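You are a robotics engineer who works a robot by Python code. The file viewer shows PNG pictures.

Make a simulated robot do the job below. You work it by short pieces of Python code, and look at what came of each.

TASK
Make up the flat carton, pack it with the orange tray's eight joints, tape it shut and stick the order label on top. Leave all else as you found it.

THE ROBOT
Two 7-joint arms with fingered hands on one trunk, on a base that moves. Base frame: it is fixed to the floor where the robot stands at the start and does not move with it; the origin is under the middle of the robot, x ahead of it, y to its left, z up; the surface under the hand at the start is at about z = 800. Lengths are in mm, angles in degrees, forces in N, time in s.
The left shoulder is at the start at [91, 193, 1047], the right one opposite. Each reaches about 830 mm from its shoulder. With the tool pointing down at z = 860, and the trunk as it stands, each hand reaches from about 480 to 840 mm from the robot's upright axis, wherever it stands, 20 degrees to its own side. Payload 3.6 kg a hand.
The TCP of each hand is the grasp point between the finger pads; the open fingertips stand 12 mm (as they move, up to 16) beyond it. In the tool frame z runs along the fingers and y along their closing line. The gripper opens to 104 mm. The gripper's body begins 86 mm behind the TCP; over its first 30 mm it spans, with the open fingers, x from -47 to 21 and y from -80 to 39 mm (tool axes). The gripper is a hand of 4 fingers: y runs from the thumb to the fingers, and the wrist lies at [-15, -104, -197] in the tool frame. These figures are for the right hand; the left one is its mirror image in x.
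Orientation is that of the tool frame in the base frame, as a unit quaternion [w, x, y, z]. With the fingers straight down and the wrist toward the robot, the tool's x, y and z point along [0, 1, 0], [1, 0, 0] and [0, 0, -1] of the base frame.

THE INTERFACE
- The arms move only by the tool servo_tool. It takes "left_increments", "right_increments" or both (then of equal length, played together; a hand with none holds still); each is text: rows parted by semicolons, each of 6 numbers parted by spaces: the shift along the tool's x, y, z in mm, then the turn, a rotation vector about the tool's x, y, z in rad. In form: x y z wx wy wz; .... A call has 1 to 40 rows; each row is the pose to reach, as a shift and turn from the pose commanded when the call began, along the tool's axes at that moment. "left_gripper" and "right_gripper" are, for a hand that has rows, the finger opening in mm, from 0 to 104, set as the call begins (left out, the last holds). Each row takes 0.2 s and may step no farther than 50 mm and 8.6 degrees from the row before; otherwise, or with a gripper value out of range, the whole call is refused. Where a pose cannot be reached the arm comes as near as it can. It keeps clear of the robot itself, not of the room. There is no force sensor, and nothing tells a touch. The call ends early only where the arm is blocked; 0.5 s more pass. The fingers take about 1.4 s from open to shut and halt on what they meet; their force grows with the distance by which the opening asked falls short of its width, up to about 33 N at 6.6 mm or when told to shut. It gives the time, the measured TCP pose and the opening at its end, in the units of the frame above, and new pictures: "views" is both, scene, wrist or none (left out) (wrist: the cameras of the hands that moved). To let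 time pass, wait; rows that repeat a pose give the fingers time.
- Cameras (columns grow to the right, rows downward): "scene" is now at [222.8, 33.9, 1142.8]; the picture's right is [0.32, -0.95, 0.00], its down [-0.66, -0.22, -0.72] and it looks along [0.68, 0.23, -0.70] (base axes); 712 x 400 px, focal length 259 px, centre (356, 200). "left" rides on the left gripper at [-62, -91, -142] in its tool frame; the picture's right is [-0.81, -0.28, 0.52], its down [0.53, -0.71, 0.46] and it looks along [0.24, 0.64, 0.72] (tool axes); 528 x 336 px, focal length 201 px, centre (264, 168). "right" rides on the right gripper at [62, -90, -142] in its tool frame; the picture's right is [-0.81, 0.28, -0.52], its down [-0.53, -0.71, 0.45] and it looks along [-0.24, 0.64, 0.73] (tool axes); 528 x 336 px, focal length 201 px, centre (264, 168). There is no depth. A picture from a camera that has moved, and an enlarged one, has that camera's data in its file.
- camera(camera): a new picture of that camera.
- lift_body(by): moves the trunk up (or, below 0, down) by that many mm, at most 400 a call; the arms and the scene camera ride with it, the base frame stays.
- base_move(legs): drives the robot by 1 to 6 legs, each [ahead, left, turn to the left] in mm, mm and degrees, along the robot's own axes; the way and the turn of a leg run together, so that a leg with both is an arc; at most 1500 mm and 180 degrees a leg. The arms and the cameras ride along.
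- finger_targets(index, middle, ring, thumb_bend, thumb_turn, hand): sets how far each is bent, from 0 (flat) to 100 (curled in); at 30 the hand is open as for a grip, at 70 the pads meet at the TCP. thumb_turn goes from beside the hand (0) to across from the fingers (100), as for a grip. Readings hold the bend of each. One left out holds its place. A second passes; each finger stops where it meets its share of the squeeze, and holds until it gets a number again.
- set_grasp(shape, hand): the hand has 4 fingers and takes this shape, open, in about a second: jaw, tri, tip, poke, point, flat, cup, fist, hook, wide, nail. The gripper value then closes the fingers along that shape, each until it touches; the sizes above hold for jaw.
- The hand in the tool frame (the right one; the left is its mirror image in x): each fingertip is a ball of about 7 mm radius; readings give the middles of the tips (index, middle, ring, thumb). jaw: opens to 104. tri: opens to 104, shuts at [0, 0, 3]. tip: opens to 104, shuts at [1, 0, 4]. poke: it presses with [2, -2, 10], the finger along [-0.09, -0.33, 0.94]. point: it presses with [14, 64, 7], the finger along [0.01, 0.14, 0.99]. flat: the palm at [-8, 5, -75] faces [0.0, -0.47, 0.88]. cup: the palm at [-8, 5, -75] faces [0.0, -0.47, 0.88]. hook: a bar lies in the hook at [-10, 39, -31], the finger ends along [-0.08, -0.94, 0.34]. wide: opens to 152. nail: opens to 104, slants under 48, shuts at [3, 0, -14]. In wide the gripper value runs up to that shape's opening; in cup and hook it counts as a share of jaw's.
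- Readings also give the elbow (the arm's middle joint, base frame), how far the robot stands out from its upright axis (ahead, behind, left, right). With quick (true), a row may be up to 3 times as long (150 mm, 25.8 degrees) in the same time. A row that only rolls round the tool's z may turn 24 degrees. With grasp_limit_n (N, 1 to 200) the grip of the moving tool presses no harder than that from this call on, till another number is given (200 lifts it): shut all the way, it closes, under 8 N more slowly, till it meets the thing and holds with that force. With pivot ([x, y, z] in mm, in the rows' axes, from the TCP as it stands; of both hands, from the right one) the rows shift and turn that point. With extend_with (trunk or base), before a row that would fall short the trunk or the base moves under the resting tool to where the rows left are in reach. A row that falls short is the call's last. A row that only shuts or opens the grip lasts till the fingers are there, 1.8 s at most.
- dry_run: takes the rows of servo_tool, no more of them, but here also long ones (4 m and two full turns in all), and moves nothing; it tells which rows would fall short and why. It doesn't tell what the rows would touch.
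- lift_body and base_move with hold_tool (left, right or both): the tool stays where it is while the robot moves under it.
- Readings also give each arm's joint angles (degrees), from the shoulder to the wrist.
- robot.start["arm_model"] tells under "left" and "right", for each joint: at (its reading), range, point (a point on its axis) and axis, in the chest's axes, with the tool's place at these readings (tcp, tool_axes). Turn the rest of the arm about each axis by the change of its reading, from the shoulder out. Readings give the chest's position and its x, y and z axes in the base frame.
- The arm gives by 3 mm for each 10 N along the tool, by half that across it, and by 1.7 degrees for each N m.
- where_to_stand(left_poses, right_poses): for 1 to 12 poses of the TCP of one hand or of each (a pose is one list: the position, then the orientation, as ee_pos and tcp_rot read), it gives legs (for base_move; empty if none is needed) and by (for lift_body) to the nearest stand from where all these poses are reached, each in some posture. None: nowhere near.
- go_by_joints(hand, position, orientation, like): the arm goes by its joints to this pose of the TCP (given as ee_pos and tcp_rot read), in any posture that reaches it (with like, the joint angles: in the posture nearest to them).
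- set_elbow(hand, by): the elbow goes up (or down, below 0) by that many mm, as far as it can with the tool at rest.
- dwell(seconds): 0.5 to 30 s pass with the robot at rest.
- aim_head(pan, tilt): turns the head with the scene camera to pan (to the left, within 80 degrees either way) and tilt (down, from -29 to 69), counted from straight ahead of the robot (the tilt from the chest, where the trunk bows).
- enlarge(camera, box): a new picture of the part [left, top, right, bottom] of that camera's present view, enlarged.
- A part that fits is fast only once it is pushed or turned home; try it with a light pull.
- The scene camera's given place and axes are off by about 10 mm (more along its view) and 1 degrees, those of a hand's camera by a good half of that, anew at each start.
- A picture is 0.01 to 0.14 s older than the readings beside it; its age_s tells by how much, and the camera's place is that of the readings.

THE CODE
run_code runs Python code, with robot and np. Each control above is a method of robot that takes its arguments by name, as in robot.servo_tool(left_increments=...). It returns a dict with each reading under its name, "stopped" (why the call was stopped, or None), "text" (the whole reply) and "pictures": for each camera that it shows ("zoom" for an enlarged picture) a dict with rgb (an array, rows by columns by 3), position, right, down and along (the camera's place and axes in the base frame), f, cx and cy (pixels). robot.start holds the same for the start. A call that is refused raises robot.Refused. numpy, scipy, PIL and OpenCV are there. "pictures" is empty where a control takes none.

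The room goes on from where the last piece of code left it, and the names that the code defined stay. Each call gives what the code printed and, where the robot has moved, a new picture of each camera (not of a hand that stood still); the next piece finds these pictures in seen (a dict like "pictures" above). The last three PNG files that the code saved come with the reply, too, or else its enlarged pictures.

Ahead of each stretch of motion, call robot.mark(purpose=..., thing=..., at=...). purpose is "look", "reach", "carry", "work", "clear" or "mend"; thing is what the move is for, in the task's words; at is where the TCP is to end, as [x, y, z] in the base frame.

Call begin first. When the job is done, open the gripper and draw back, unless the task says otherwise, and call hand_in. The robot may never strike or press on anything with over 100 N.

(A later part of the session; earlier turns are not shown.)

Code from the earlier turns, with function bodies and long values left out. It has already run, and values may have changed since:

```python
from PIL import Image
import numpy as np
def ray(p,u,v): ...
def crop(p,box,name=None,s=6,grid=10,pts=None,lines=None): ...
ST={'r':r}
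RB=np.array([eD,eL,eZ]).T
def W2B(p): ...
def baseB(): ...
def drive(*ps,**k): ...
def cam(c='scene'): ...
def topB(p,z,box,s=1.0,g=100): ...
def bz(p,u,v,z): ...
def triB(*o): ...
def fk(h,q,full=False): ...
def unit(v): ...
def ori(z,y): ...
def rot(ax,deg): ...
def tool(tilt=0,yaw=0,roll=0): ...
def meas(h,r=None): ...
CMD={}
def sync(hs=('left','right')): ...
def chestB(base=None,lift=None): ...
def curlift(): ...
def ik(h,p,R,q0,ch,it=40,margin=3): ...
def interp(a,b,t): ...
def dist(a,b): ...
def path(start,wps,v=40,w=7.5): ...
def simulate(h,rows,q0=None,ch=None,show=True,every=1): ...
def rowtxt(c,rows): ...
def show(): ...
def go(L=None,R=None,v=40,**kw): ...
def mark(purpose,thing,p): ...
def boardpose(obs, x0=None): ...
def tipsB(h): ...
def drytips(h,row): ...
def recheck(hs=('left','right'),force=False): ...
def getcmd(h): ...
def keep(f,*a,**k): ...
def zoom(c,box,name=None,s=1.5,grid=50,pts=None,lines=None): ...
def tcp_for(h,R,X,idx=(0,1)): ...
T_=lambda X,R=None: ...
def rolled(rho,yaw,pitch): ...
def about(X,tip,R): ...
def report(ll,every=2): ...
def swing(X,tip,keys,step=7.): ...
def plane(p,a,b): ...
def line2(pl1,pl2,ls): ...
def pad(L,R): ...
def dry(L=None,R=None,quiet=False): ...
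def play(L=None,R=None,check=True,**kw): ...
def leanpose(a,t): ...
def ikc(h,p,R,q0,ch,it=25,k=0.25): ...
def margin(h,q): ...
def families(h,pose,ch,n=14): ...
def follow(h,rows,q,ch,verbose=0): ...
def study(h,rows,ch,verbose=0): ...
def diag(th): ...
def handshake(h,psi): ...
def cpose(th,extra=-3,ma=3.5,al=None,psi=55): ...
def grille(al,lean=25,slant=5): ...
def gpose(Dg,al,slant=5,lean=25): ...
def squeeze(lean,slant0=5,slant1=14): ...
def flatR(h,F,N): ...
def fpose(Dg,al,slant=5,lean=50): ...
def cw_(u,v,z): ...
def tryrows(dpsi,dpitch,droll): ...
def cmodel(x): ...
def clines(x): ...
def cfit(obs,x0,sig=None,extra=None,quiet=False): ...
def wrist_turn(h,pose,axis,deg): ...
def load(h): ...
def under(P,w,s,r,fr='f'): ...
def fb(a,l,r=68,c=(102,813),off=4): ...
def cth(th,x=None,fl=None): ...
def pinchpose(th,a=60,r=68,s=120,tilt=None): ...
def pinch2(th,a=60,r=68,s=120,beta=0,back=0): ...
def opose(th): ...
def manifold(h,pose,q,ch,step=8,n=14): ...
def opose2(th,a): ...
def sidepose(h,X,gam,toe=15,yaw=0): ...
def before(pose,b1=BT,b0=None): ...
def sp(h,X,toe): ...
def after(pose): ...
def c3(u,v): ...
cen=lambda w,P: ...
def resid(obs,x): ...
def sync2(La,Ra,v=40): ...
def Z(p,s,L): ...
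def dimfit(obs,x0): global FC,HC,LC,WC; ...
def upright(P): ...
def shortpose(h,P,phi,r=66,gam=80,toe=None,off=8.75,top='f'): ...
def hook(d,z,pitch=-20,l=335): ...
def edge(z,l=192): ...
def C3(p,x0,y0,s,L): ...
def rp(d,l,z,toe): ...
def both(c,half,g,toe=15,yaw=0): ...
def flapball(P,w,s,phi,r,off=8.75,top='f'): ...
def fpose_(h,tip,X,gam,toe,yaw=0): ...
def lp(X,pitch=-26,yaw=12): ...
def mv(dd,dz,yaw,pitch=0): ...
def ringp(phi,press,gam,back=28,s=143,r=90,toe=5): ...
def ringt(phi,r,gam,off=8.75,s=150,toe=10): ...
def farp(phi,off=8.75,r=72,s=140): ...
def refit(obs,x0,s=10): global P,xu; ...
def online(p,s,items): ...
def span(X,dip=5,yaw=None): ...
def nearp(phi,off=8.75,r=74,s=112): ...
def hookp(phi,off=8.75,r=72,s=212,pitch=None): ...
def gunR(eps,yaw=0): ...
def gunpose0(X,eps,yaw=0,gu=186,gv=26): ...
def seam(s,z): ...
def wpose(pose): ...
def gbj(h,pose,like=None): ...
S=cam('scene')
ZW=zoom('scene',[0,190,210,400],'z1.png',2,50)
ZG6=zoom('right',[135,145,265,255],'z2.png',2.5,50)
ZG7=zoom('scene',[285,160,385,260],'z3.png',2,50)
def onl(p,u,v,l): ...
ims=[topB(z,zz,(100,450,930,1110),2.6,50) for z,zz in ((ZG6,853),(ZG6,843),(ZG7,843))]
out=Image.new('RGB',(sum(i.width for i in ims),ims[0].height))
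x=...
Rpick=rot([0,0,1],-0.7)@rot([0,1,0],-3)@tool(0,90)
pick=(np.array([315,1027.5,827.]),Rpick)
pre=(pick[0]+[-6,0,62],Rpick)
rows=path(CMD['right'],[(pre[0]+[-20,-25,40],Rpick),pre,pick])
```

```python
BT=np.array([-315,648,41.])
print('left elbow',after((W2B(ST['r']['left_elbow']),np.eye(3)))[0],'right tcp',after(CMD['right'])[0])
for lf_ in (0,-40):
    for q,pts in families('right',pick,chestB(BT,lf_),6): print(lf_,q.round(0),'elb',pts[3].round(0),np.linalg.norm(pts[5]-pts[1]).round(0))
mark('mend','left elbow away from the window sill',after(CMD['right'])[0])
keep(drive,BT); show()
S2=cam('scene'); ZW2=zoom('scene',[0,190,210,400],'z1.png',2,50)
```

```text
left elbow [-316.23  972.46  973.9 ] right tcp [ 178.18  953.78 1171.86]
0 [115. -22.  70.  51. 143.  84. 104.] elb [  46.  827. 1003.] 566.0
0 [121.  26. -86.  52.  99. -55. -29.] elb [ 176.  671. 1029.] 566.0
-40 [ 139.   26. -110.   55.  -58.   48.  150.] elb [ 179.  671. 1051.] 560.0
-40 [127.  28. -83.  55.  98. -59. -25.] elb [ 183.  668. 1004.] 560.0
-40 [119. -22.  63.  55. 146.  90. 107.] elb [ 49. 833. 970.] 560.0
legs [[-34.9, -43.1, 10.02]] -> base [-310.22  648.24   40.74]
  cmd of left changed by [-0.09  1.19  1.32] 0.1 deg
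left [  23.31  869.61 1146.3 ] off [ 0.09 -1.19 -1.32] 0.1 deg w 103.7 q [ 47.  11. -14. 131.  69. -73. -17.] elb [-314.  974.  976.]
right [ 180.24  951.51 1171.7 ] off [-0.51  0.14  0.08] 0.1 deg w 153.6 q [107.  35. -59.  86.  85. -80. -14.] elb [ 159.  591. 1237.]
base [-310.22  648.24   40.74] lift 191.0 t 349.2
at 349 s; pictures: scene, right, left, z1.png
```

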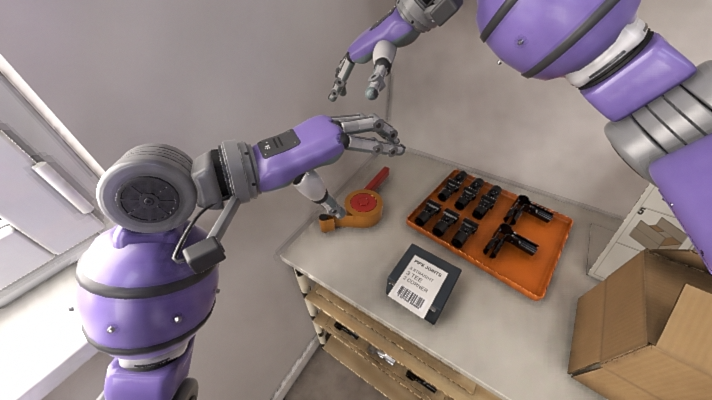

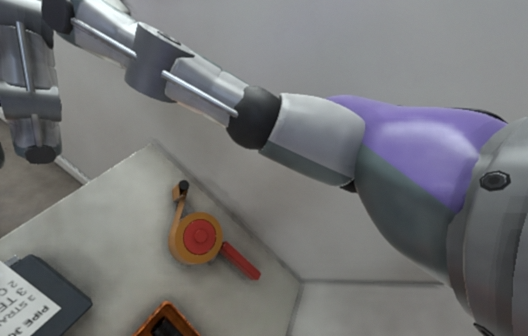

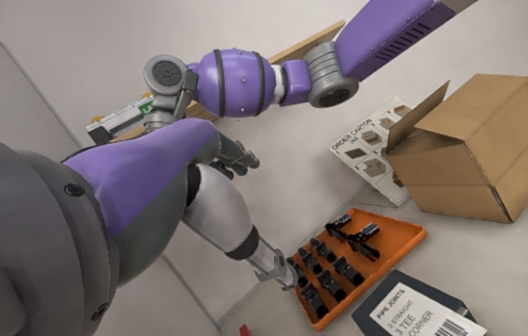

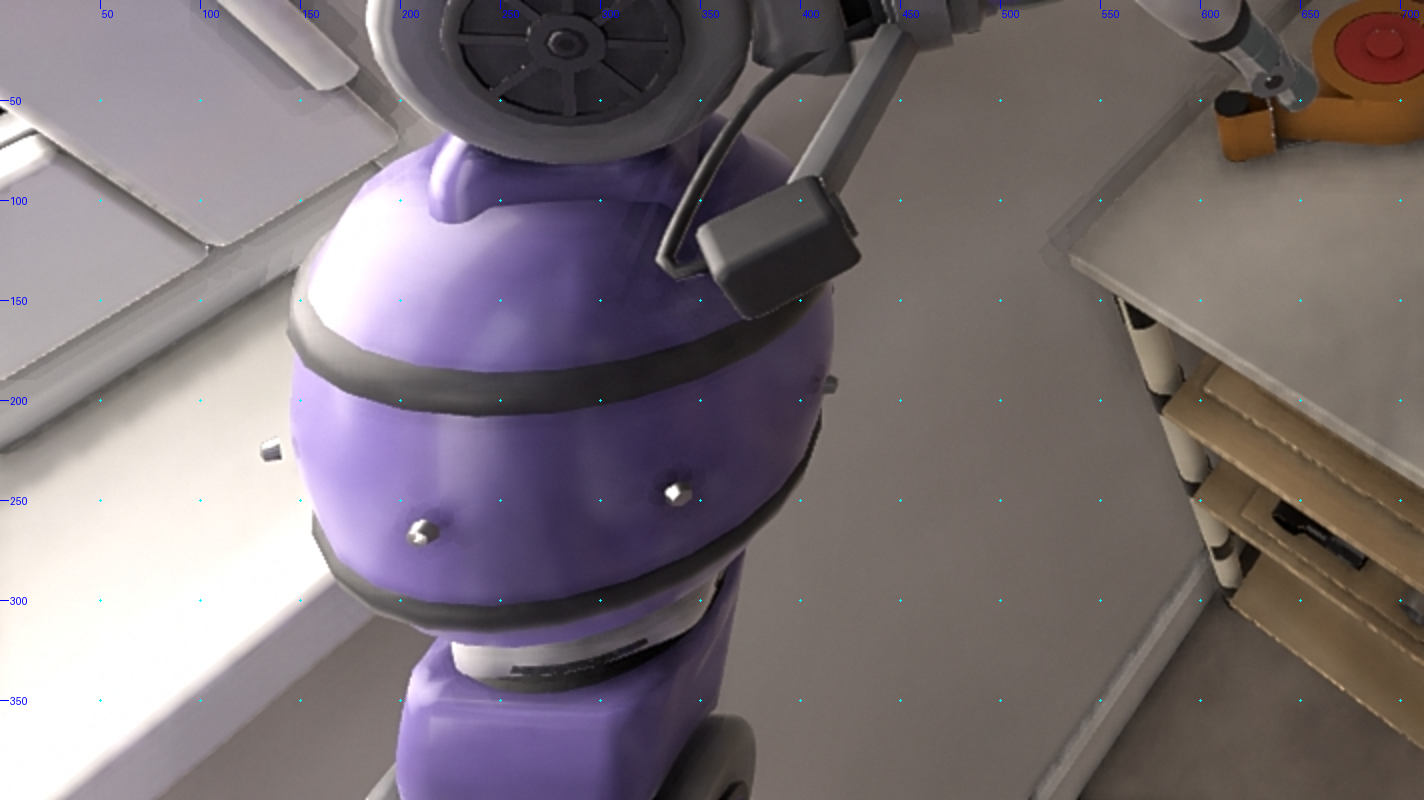

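```python
def lz(p,u,v):
    o,d=ray(p,u,v); o=W2B(o); d=RB.T@d; return o[1:],d[1:]
def cross2(a,b):
    t=np.linalg.solve(np.array([a[1],-b[1]]).T,b[0]-a[0]); return a[0]+t[0]*a[1]
print('front top edge',cross2(lz(ZW,140,400),lz(ZW2,25,400)),cross2(lz(ZW,228,312),lz(ZW2,167,288)))
print('junction',cross2(lz(ZW,0,293),lz(ZW2,0,226)))
print('pane corner',triB((ZW,88,185),(ZW2,199,69)),triB((ZW,57,149),(ZW2,179,36)))
```

```text
front top edge [1075.08 1030.99] [1060.94 1044.06]
junction [1214.77 1035.79]
pane corner (array([-197.5, 1189.2, 1077.8]), [0.0, 0.0]) (array([-190.2, 1211.4, 1096.4]), [0.2, 0.2])
at 349 s; pictures: none, as the robot has not moved
```

```python
mark('reach','tape gun',CMD['right'][0]-[0,0,50])
keep(robot.lift_body,by=-50); show(); print(ST['r']['stands out'])
def armpts(h):
    c,C=chestB(); return fk(h,np.array(ST['r'][h+'_joint angles']),True)[2]@C.T+c
print(armpts('left').round(0))
```

```text
STOPPED: the arm was blocked; the commanded pose is now the measured one
left [  24.35  869.66 1098.9 ] off [0.46 0.77 1.01] 0.3 deg w 103.7 q [ 56.  25. -24. 134.  71. -59.  -9.] elb [-343. 1037.  956.]
right [ 182.31  952.25 1121.1 ] off [ 0.93  0.13 -0.45] 0.2 deg w 153.6 q [102.  30. -43.  90.  75. -91. -13.] elb [ 162.  617. 1143.]
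base [-310.16  648.37   40.75] lift 149.0 t 350.4
[653.0, 260.0, 386.0, 411.0]
[[-345.  786. 1192.]
 [-389.  837. 1192.]
 [-384.  895. 1118.]
 [-344. 1038.  955.]
 [-268. 1037. 1015.]
 [-149.  995. 1165.]
 [-102.  967. 1157.]]
at 350 s; pictures: scene, right, left
```

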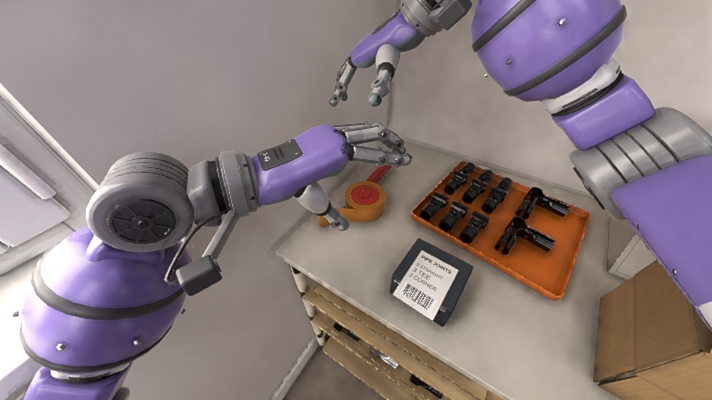

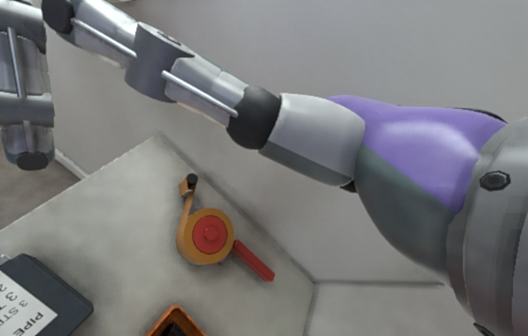

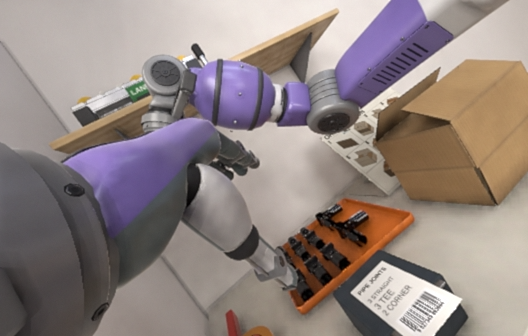

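```python
BT=np.array([-312,596,52.])
A=[after((p,np.eye(3)))[0].round(0) for p in armpts('left')[[3,5]]]; print('left',A)
A=[after((p,np.eye(3)))[0].round(0) for p in armpts('right')[[3,5]]]; print('right',A,[after((t,np.eye(3)))[0].round(0) for t in tipsB('right')])
for lf_ in (0,-40):
    for q,pts in families('right',pick,chestB(BT,lf_),6): print(lf_,q.round(0),'elb',pts[3].round(0),np.linalg.norm(pts[5]-pts[1]).round(0))
mark('mend','left elbow away from the window sill',after(CMD['right'])[0])
keep(drive,BT); show(); print(armpts('left')[3:6].round(0))
```

```text
left [array([-421.,  971.,  955.]), array([-221.,  968., 1165.])]
right [array([ 158.,  661., 1145.]), array([ 142.,  891., 1319.])] [array([  76., 1054., 1124.]), array([ 109., 1062., 1122.]), array([ 112., 1075., 1133.]), array([  16.,  912., 1191.])]
0 [103.  28. -38.  53.  62. -73. -29.] elb [166. 685. 959.] 562.0
0 [126.  36. -97.  53. -73.  50. 154.] elb [ 189.  665. 1047.] 562.0
-40 [119.  36. -66.  56.  84. -66. -22.] elb [192. 667. 977.] 557.0
-40 [104.   4.  16.  56.  13. -94. -47.] elb [105. 769. 904.] 557.0
-40 [ 108.   28.  -37.   56. -118.   78.  154.] elb [174. 689. 933.] 557.0
legs [[-39.2, -34.9, 11.25]] -> base [-314.69  599.55   52.07]
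  cmd of left changed by [-0.17 -1.58  1.25] 0.1 deg
left [ -27.05  880.49 1096.8 ] off [ 0.17  1.58 -1.25] 0.1 deg w 103.7 q [ 56.  25. -24. 134.  71. -59.  -9.] elb [-421.  971.  955.]
right [ 110.29  992.01 1121.6 ] off [-0.44  0.34 -0.11] 0.1 deg w 153.6 q [102.  30. -43.  90.  75. -91. -13.] elb [ 155.  658. 1142.]
base [-314.69  599.55   52.07] lift 149.0 t 351.7
[[-422.  971.  954.]
 [-348.  986. 1014.]
 [-222.  969. 1163.]]
at 352 s; pictures: scene, right, left
```

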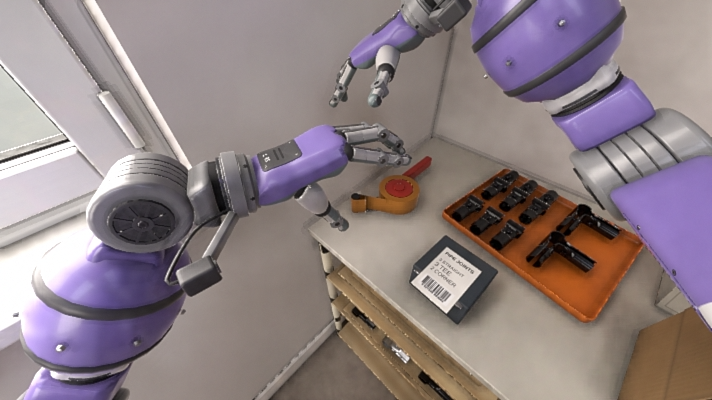

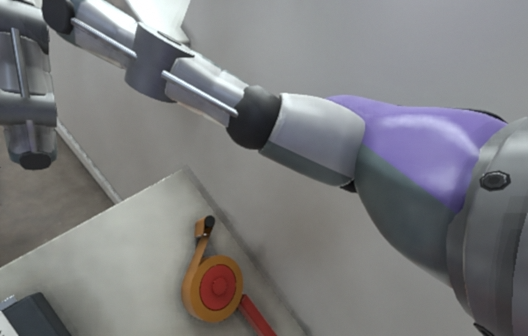

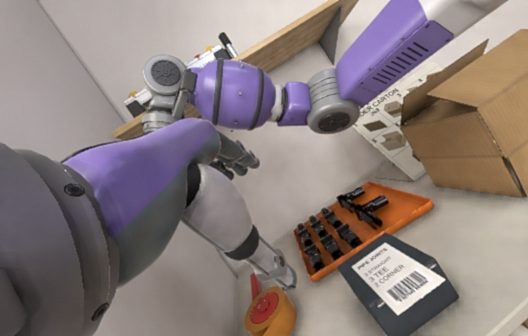

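```python
for lf_ in (100,20):
    ch=chestB(baseB(),lf_); pose=(CMD['left'][0]+[0,0,lf_-149],CMD['left'][1])
    q=ik('left',*pose,ST['r']['left_joint angles'],ch)[0]
    print(lf_,[(int(qq[1]),int(qq[2]),int(qq[3]),pts[3][1:].round(0).tolist(),((pts[4]+pts[5])/2)[1:].round(0).tolist()) for qq,pts in manifold('left',pose,q,ch,step=8,n=4)])
```

```text
100 [(-13, -2, 135, [827.0, 871.0], [926.0, 1029.0]), (-3, -7, 135, [864.0, 865.0], [939.0, 1026.0]), (6, -12, 135, [902.0, 869.0], [952.0, 1028.0]), (15, -17, 135, [939.0, 883.0], [965.0, 1033.0]), (25, -24, 135, [973.0, 906.0], [977.0, 1041.0]), (33, -31, 135, [1004.0, 936.0], [988.0, 1051.0]), (40, -39, 135, [1028.0, 969.0], [996.0, 1063.0]), (46, -48, 135, [1046.0, 1002.0], [1003.0, 1075.0]), (50, -57, 135, [1060.0, 1034.0], [1007.0, 1086.0])]
20 [(-14, -2, 139, [829.0, 788.0], [927.0, 948.0]), (-4, -7, 139, [867.0, 781.0], [940.0, 945.0]), (5, -12, 139, [906.0, 784.0], [953.0, 946.0]), (15, -17, 139, [944.0, 797.0], [967.0, 951.0]), (24, -23, 139, [980.0, 820.0], [979.0, 959.0]), (33, -30, 139, [1011.0, 849.0], [990.0, 969.0]), (40, -38, 139, [1037.0, 882.0], [999.0, 981.0]), (46, -46, 139, [1056.0, 915.0], [1006.0, 992.0]), (50, -55, 139, [1070.0, 947.0], [1011.0, 1003.0])]
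at 352 s; pictures: none, as the robot has not moved
```

```python
mark('reach','tape gun',CMD['right'][0]-[0,0,149])
keep(robot.lift_body,by=-24); show(); print(armpts('left')[3:6].round(0))
```

```text
left [ -26.19  878.68 1075.1 ] off [ 1.04 -0.24  1.05] 0.2 deg w 103.7 q [ 63.  35. -32. 135.  71. -49.  -3.] elb [-442. 1004.  964.]
right [ 110.49  991.44 1097.8 ] off [-0.23 -0.23  0.09] 0.3 deg w 153.6 q [100.  26. -35.  92.  70. -97. -14.] elb [ 150.  675. 1103.]
base [-314.72  599.32   52.09] lift 125.0 t 352.7
[[-449. 1007.  964.]
 [-366. 1010. 1015.]
 [-223.  967. 1141.]]
at 353 s; pictures: scene, right, left
```

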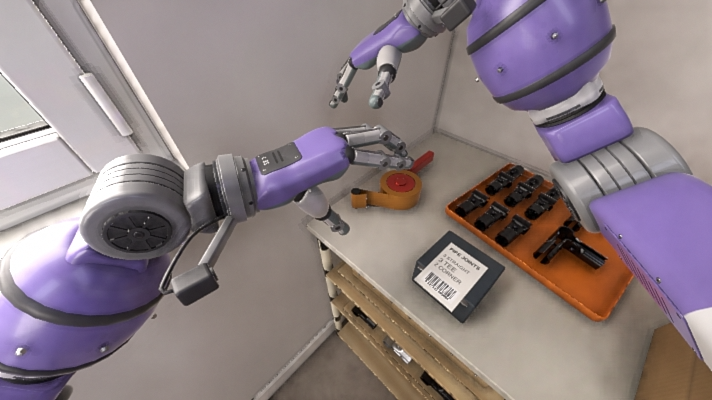

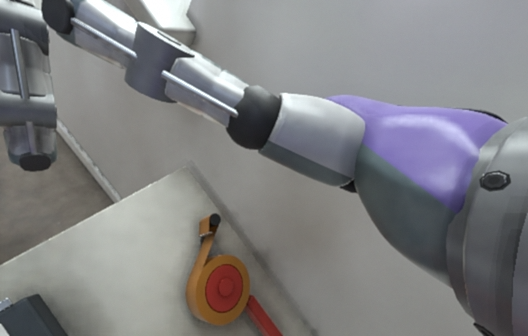

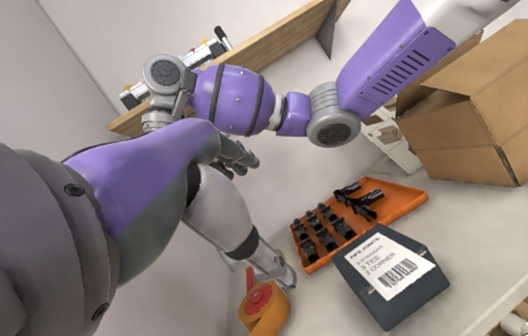

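```python
BT=np.array([-312,602,70.])
print('left',[after((p,np.eye(3)))[0].round(0) for p in armpts('left')[[3,4,5]]],[after((t,np.eye(3)))[0].round(0) for t in tipsB('left')])
for q,pts in families('right',pick,chestB(BT,125),6): print(q.round(0),'elb',pts[3].round(0),np.linalg.norm(pts[5]-pts[1]).round(0))
mark('reach','tape gun',CMD['right'][0])
keep(drive,BT,hold_tool='right'); show(); print(armpts('left')[3:6].round(0))
rows=path(CMD['right'],[(pre[0]+[-20,-10,40],Rpick),pre,pick]); print(dry(None,rows))
```

```text
left [array([-565.,  949.,  964.]), array([-487.,  977., 1015.]), array([-338.,  980., 1141.])] [array([ -80.,  949., 1113.]), array([ -78.,  966., 1114.]), array([ -80.,  983., 1116.]), array([-164.,  958., 1032.])]
[ 66.  28.  14.  56.  36. -75. -48.] elb [105. 731. 987.] 557.0
[ -50.  142.    3.   56. -140.  -27.  -92.] elb [ 154.  767. 1204.] 557.0
[ 95.  58. -86.  56. 105. -39. -33.] elb [ 187.  679. 1109.] 557.0
legs [[3.7, -1.1, 17.91]] -> base [-310.23  595.41   70.13]
  cmd of left changed by [-0.    1.04  2.3 ] 0.0 deg
left [-126.43  955.78 1071.8 ] off [ 0.   -1.04 -2.3 ] 0.0 deg w 103.7 q [ 63.  35. -32. 135.  71. -49.  -3.] elb [-567.  947.  962.]
right [ 108.34  993.   1097.3 ] off [-1.05  0.86 -0.48] 0.1 deg w 153.6 q [  87.   51.  -20.  107.   77. -100.   -7.] elb [ 182.  695. 1089.]
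base [-310.23  595.41   70.13] lift 126.0 t 355.9
[[-567.  948.  965.]
 [-489.  977. 1015.]
 [-339.  980. 1141.]]
every row is in reach
True
at 356 s; pictures: scene, left
```

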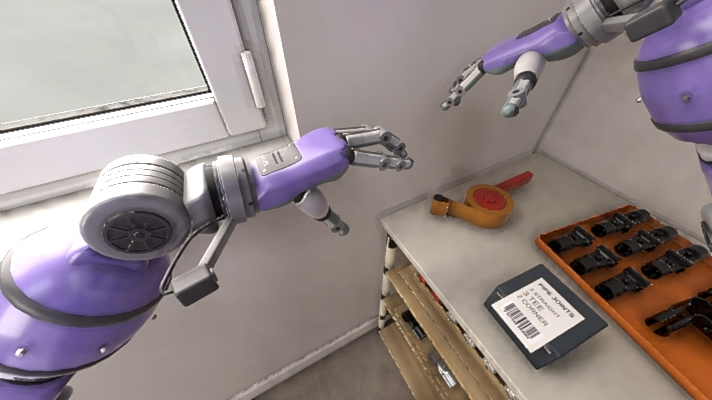

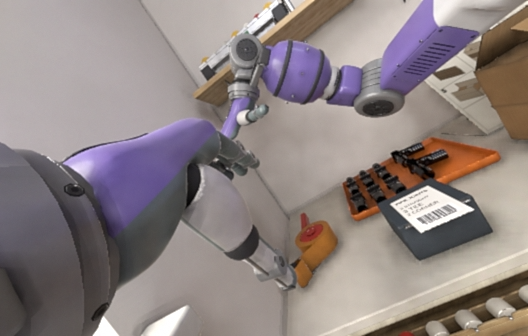

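```python
Rpick=rot([0,0,1],-0.7)@rot([0,1,0],2)@tool(0,90)
pick=(np.array([315,1027.5,828.]),Rpick); pre=(pick[0]+[0,0,50],Rpick)
rows=path(CMD['right'],[(pre[0]+[-25,-6,55],Rpick,40),(pre[0],Rpick,25)]); assert dry(None,rows+[pick])
mark('reach','tape gun',pick[0])
play(None,rows,gr=62); show(); print(ST['r']['right_shape'],ST['r']['right_fingertips']); print(tipsB('right').round(0))
Rr=cam('right'); crop(Rr,(0,0,528,336),'r.png',2.5,50)
ZG8=zoom('scene',[440,110,580,240],'z1.png',2,50)
```

```text
every row is in reach
left [-126.43  955.78 1071.9 ] off [ 0.   -1.04 -2.2 ] 0.1 deg w 103.7 q [ 63.  35. -32. 135.  71. -49.  -3.] elb [-567.  947.  962.]
right [ 314.44 1027.78  877.9 ] off [-0.56  0.28 -0.1 ] 0.3 deg w 60.9 q [ 76.  46. -18.  56.  67. -71. -33.] elb [ 163.  695. 1039.]
base [-310.23  595.41   70.13] lift 126.0 t 358.3
jaw [[5.7, 37.7, 4.3], [-11.4, 37.1, 3.7], [-26.8, 39.0, -0.2], [0.1, -38.3, 3.1]]
[[ 309. 1066.  874.]
 [ 326. 1065.  874.]
 [ 342. 1066.  877.]
 [ 314.  989.  875.]]
at 358 s; pictures: scene, right, r.png, z1.png
```

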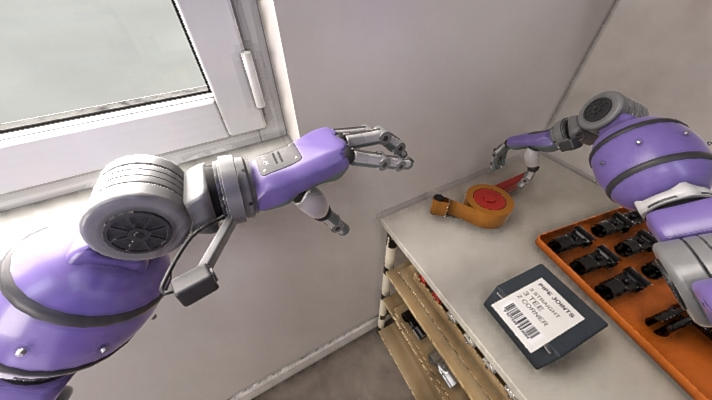

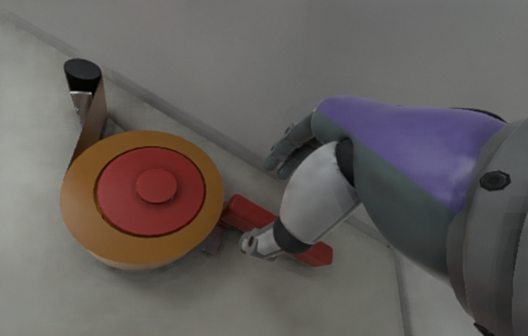

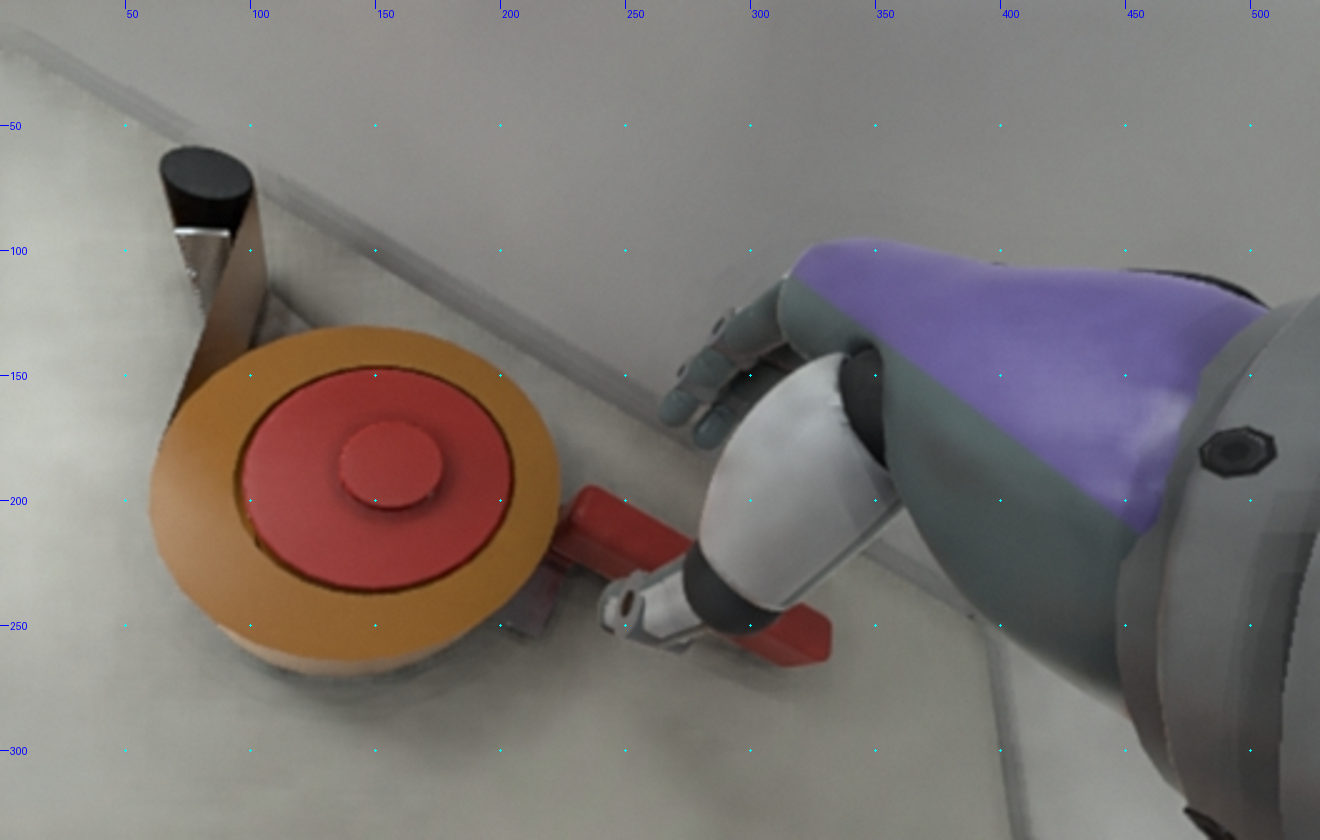

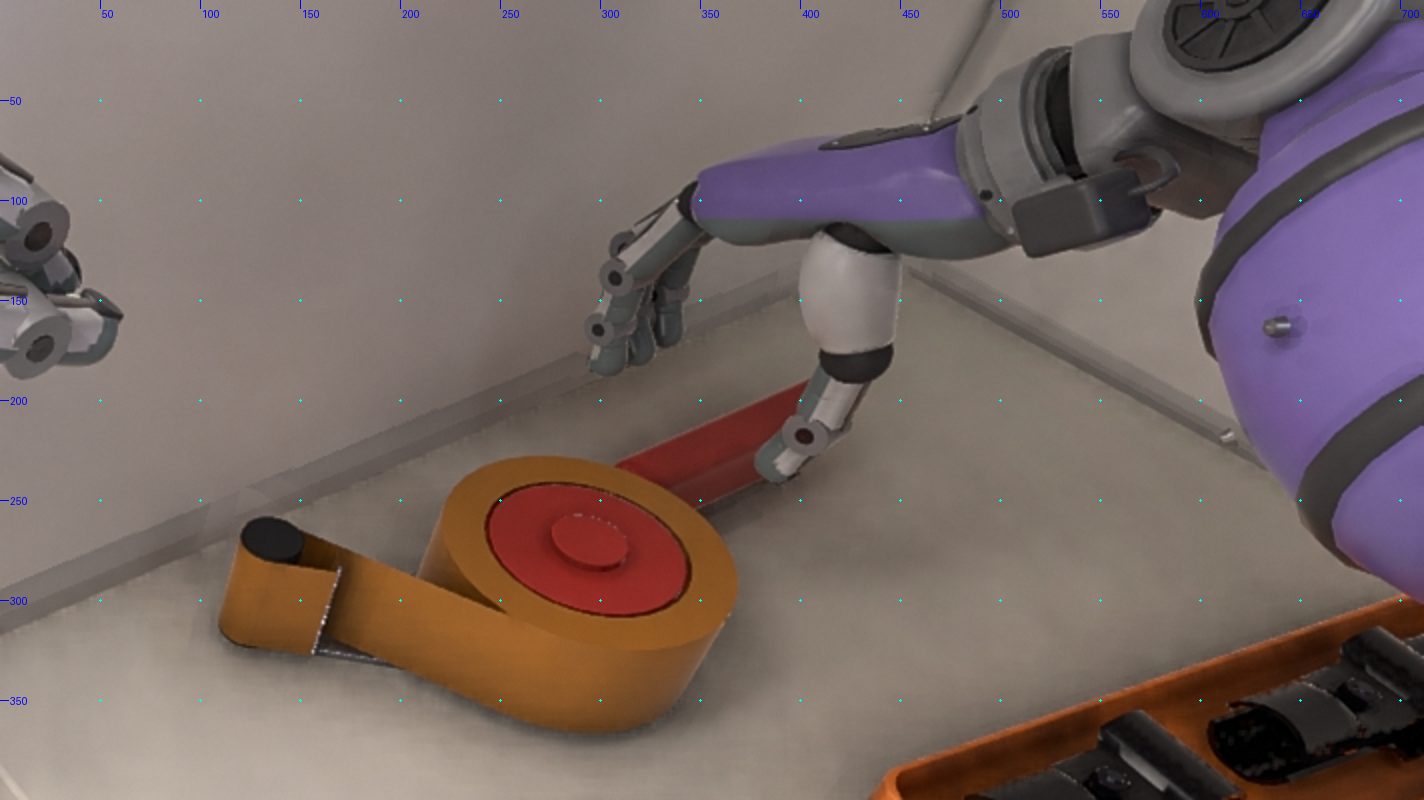

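```python
from scipy.optimize import least_squares
print('roller',triB((Rr,207/2.5,173/2.5),(ZG8,136,269),(ZG6,390/2.5,120/2.5)))
print('blade edge top',triB((Rr,176/2.5,231/2.5),(ZG8,168,286),(ZG6,369/2.5,204/2.5)),'root',triB((Rr,229/2.5,233/2.5),(ZG6,414/2.5,200/2.5)))
print('cap',triB((Rr,391/2.5,464/2.5),(ZG8,295,270),(ZG6,579/2.5,476/2.5)))
print('handle start TL',triB((Rr,592/2.5,487/2.5),(ZG6,778/2.5,501/2.5)),'end TL',triB((Rr,830/2.5,622/2.5),(ZG6,1060/2.5,692/2.5)))
topB(Rr,853,(100,450,930,1110),2.6,50).save('a.png'); topB(Rr,843,(100,450,930,1110),2.6,50).save('b.png')
```

```text
roller (array([ 132.6, 1066.2,  855.3]), [0.7, 1.3, 0.9])
blade edge top (array([ 143.2, 1041.1,  853.6]), [1.0, 1.6, 1.1]) root (array([ 152.8, 1049.6,  856.3]), [0.0, 0.0])
cap (array([ 236.6, 1004.2,  857.7]), [0.5, 1.7, 1.3])
handle start TL (array([ 300.2, 1041.1,  840.1]), [0.1, 0.1]) end TL (array([ 423.1, 1036.2,  846.4]), [0.4, 0.4])
at 358 s; pictures: a.png, b.png
```

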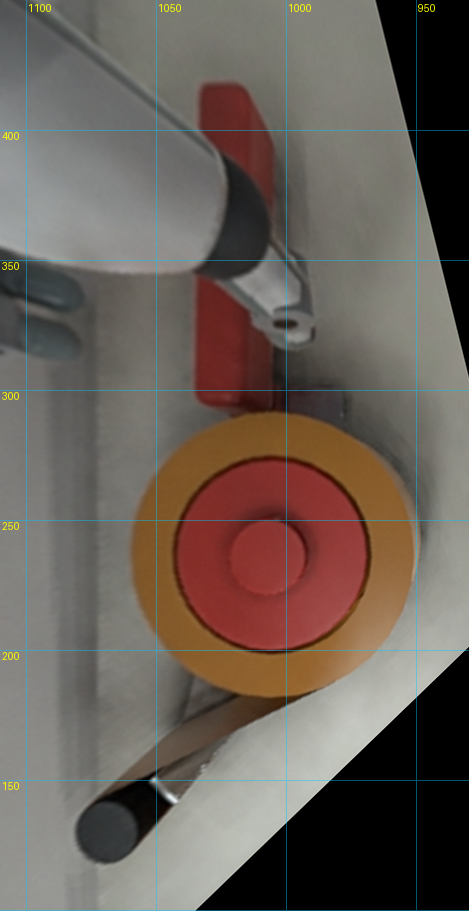

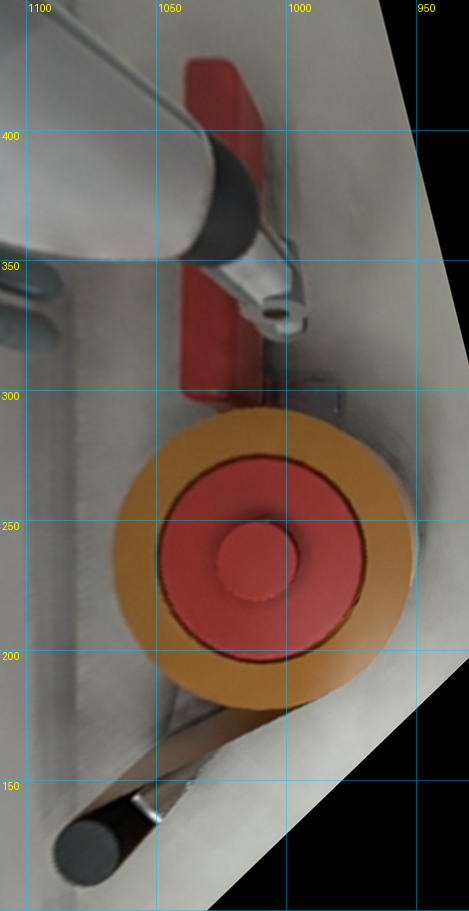

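```python
pick=(np.array([315.5,1028.3,828.]),Rpick)
mark('reach','tape gun',pick[0])
play(None,path(CMD['right'],[(pick[0],Rpick,25)]),gr=50)
play(None,[pick],gr=0,check=False); show(); print(ST['r']['right_fingertips'],ST['r']['right_bend']); print(tipsB('right').round(0))
Rg0=cam('right'); crop(Rg0,(0,0,400,336),'r.png',3,50)
ZG9=zoom('scene',[440,120,580,240],'z1.png',2,50)
```

```text
left [-126.43  955.78 1071.8 ] off [ 0.   -1.04 -2.3 ] 0.1 deg w 103.7 q [ 63.  35. -32. 135.  71. -49.  -3.] elb [-567.  947.  962.]
right [ 316.9  1028.34  828.4 ] off [1.4  0.04 0.4 ] 0.2 deg w 13.6 q [ 73.  44. -18.  50.  67. -66. -39.] elb [ 150.  699. 1025.]
base [-310.23  595.41   70.13] lift 126.0 t 361.5
[[3.0, 13.2, 3.0], [-12.0, 11.1, 2.7], [-28.1, 8.9, 0.3], [1.8, -18.0, 2.8]] [66.0, 67.0, 69.0, 61.0, 100.0]
[[ 314. 1042.  826.]
 [ 329. 1039.  825.]
 [ 345. 1037.  827.]
 [ 315. 1010.  826.]]
at 361 s; pictures: scene, right, r.png, z1.png
```

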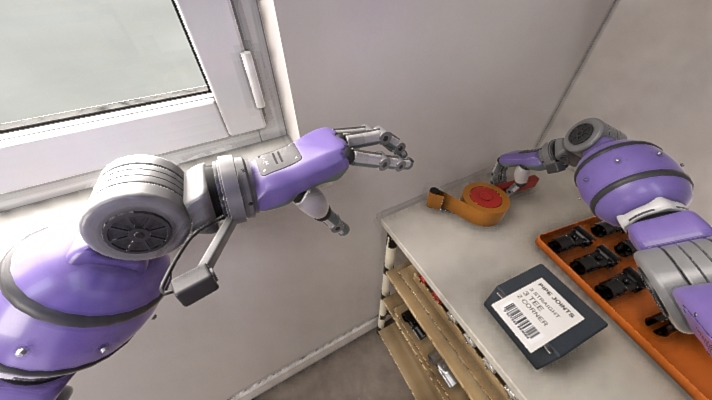

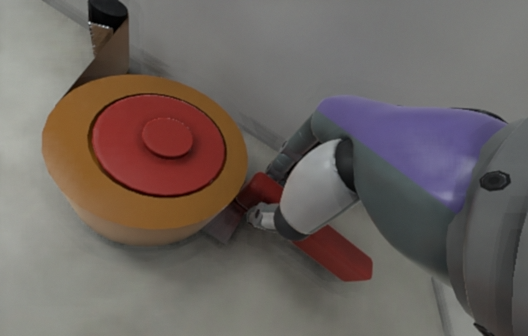

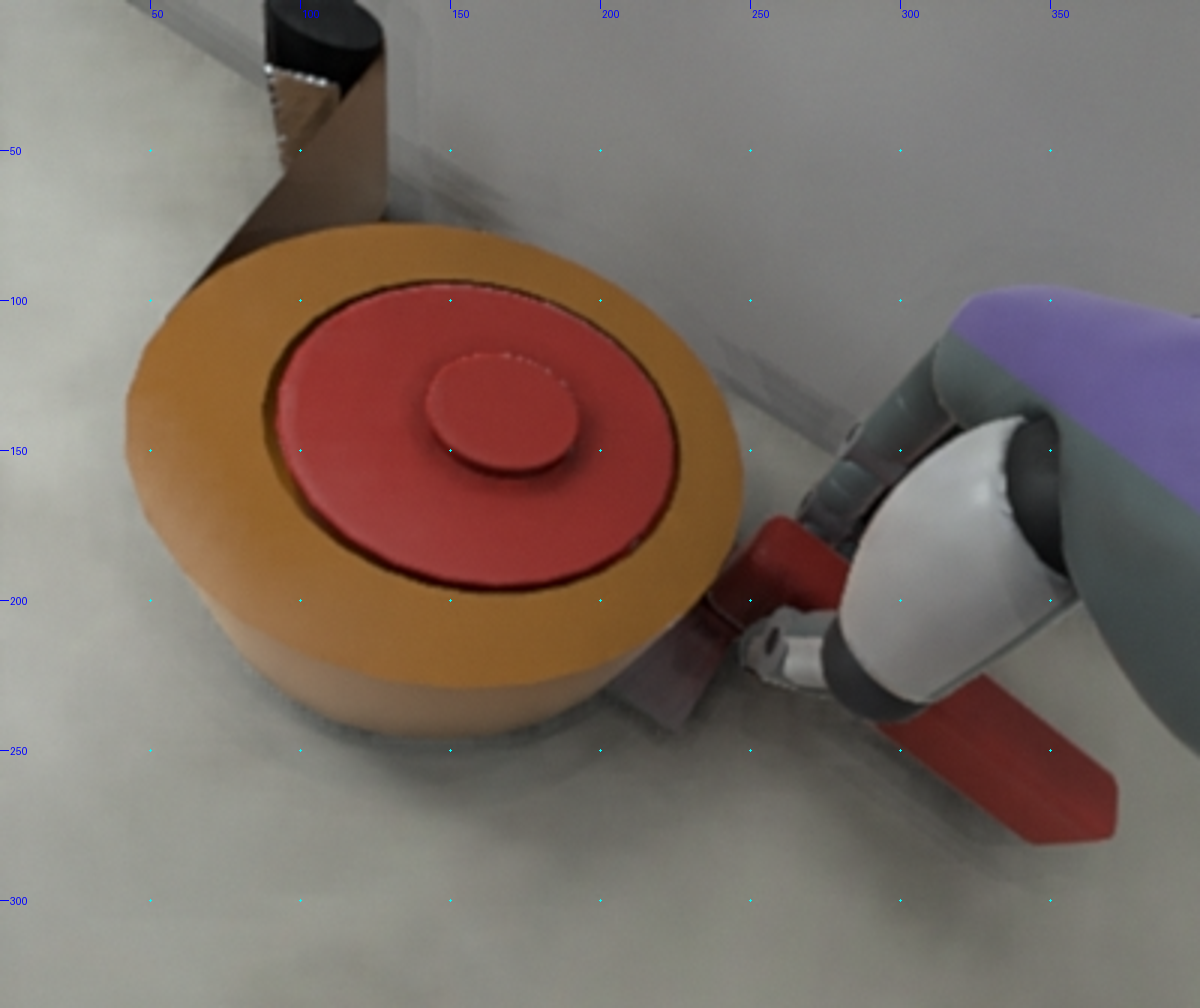

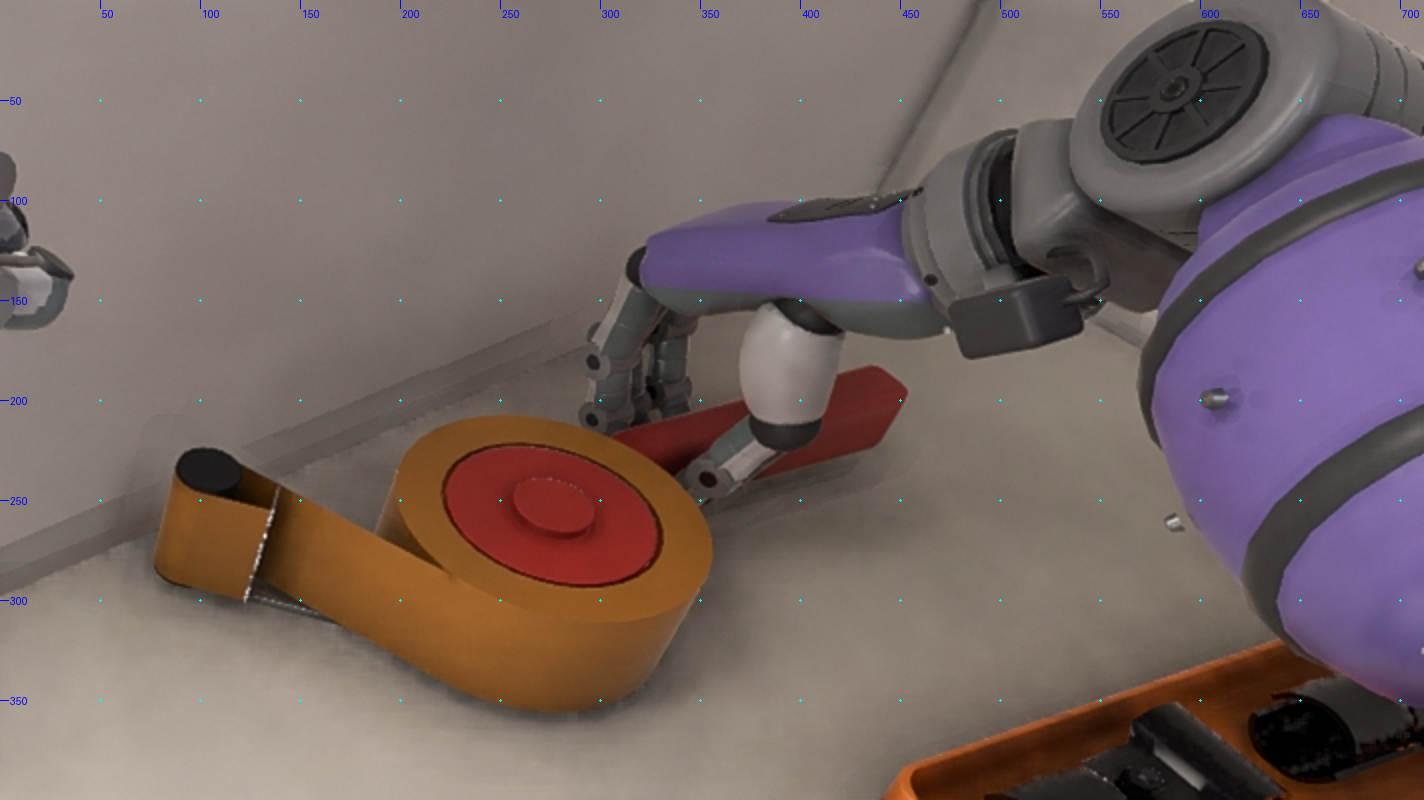

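```python
p=CMD['right'][0]
mark('carry','tape gun',p+[0,-5,50])
go(R=[(p+[0,0,12],rot([0,0,1],2)@Rpick,6),(p+[0,-5,50],rot([0,0,1],7)@Rpick,14)]); show(); print(ST['r']['right_fingertips'],ST['r']['right_bend'],load('right'))
Rg1=cam('right'); crop(Rg1,(0,0,400,336),'r.png',3,50)
ZG10=zoom('scene',[440,110,580,240],'z1.png',2,50)
```

```text
left [-126.18  955.97 1071.8 ] off [ 0.25 -0.85 -2.3 ] 0.1 deg w 103.7 q [ 63.  35. -32. 135.  71. -49.  -3.] elb [-567.  947.  962.]
right [ 315.8  1024.01  877.8 ] off [ 0.3   0.71 -0.2 ] 0.4 deg w 11.2 q [ 78.  46. -18.  51.  70. -74. -44.] elb [ 162.  705. 1048.]
base [-310.23  595.41   70.13] lift 126.0 t 363.0
[[7.1, 11.6, 4.1], [-12.6, 11.0, 3.4], [-28.0, 7.7, -1.0], [3.4, -19.0, 2.6]] [66.0, 69.0, 70.0, 61.0, 100.0] [-0.1  -0.18  0.1 ]
at 363 s; pictures: scene, right, r.png, z1.png
```

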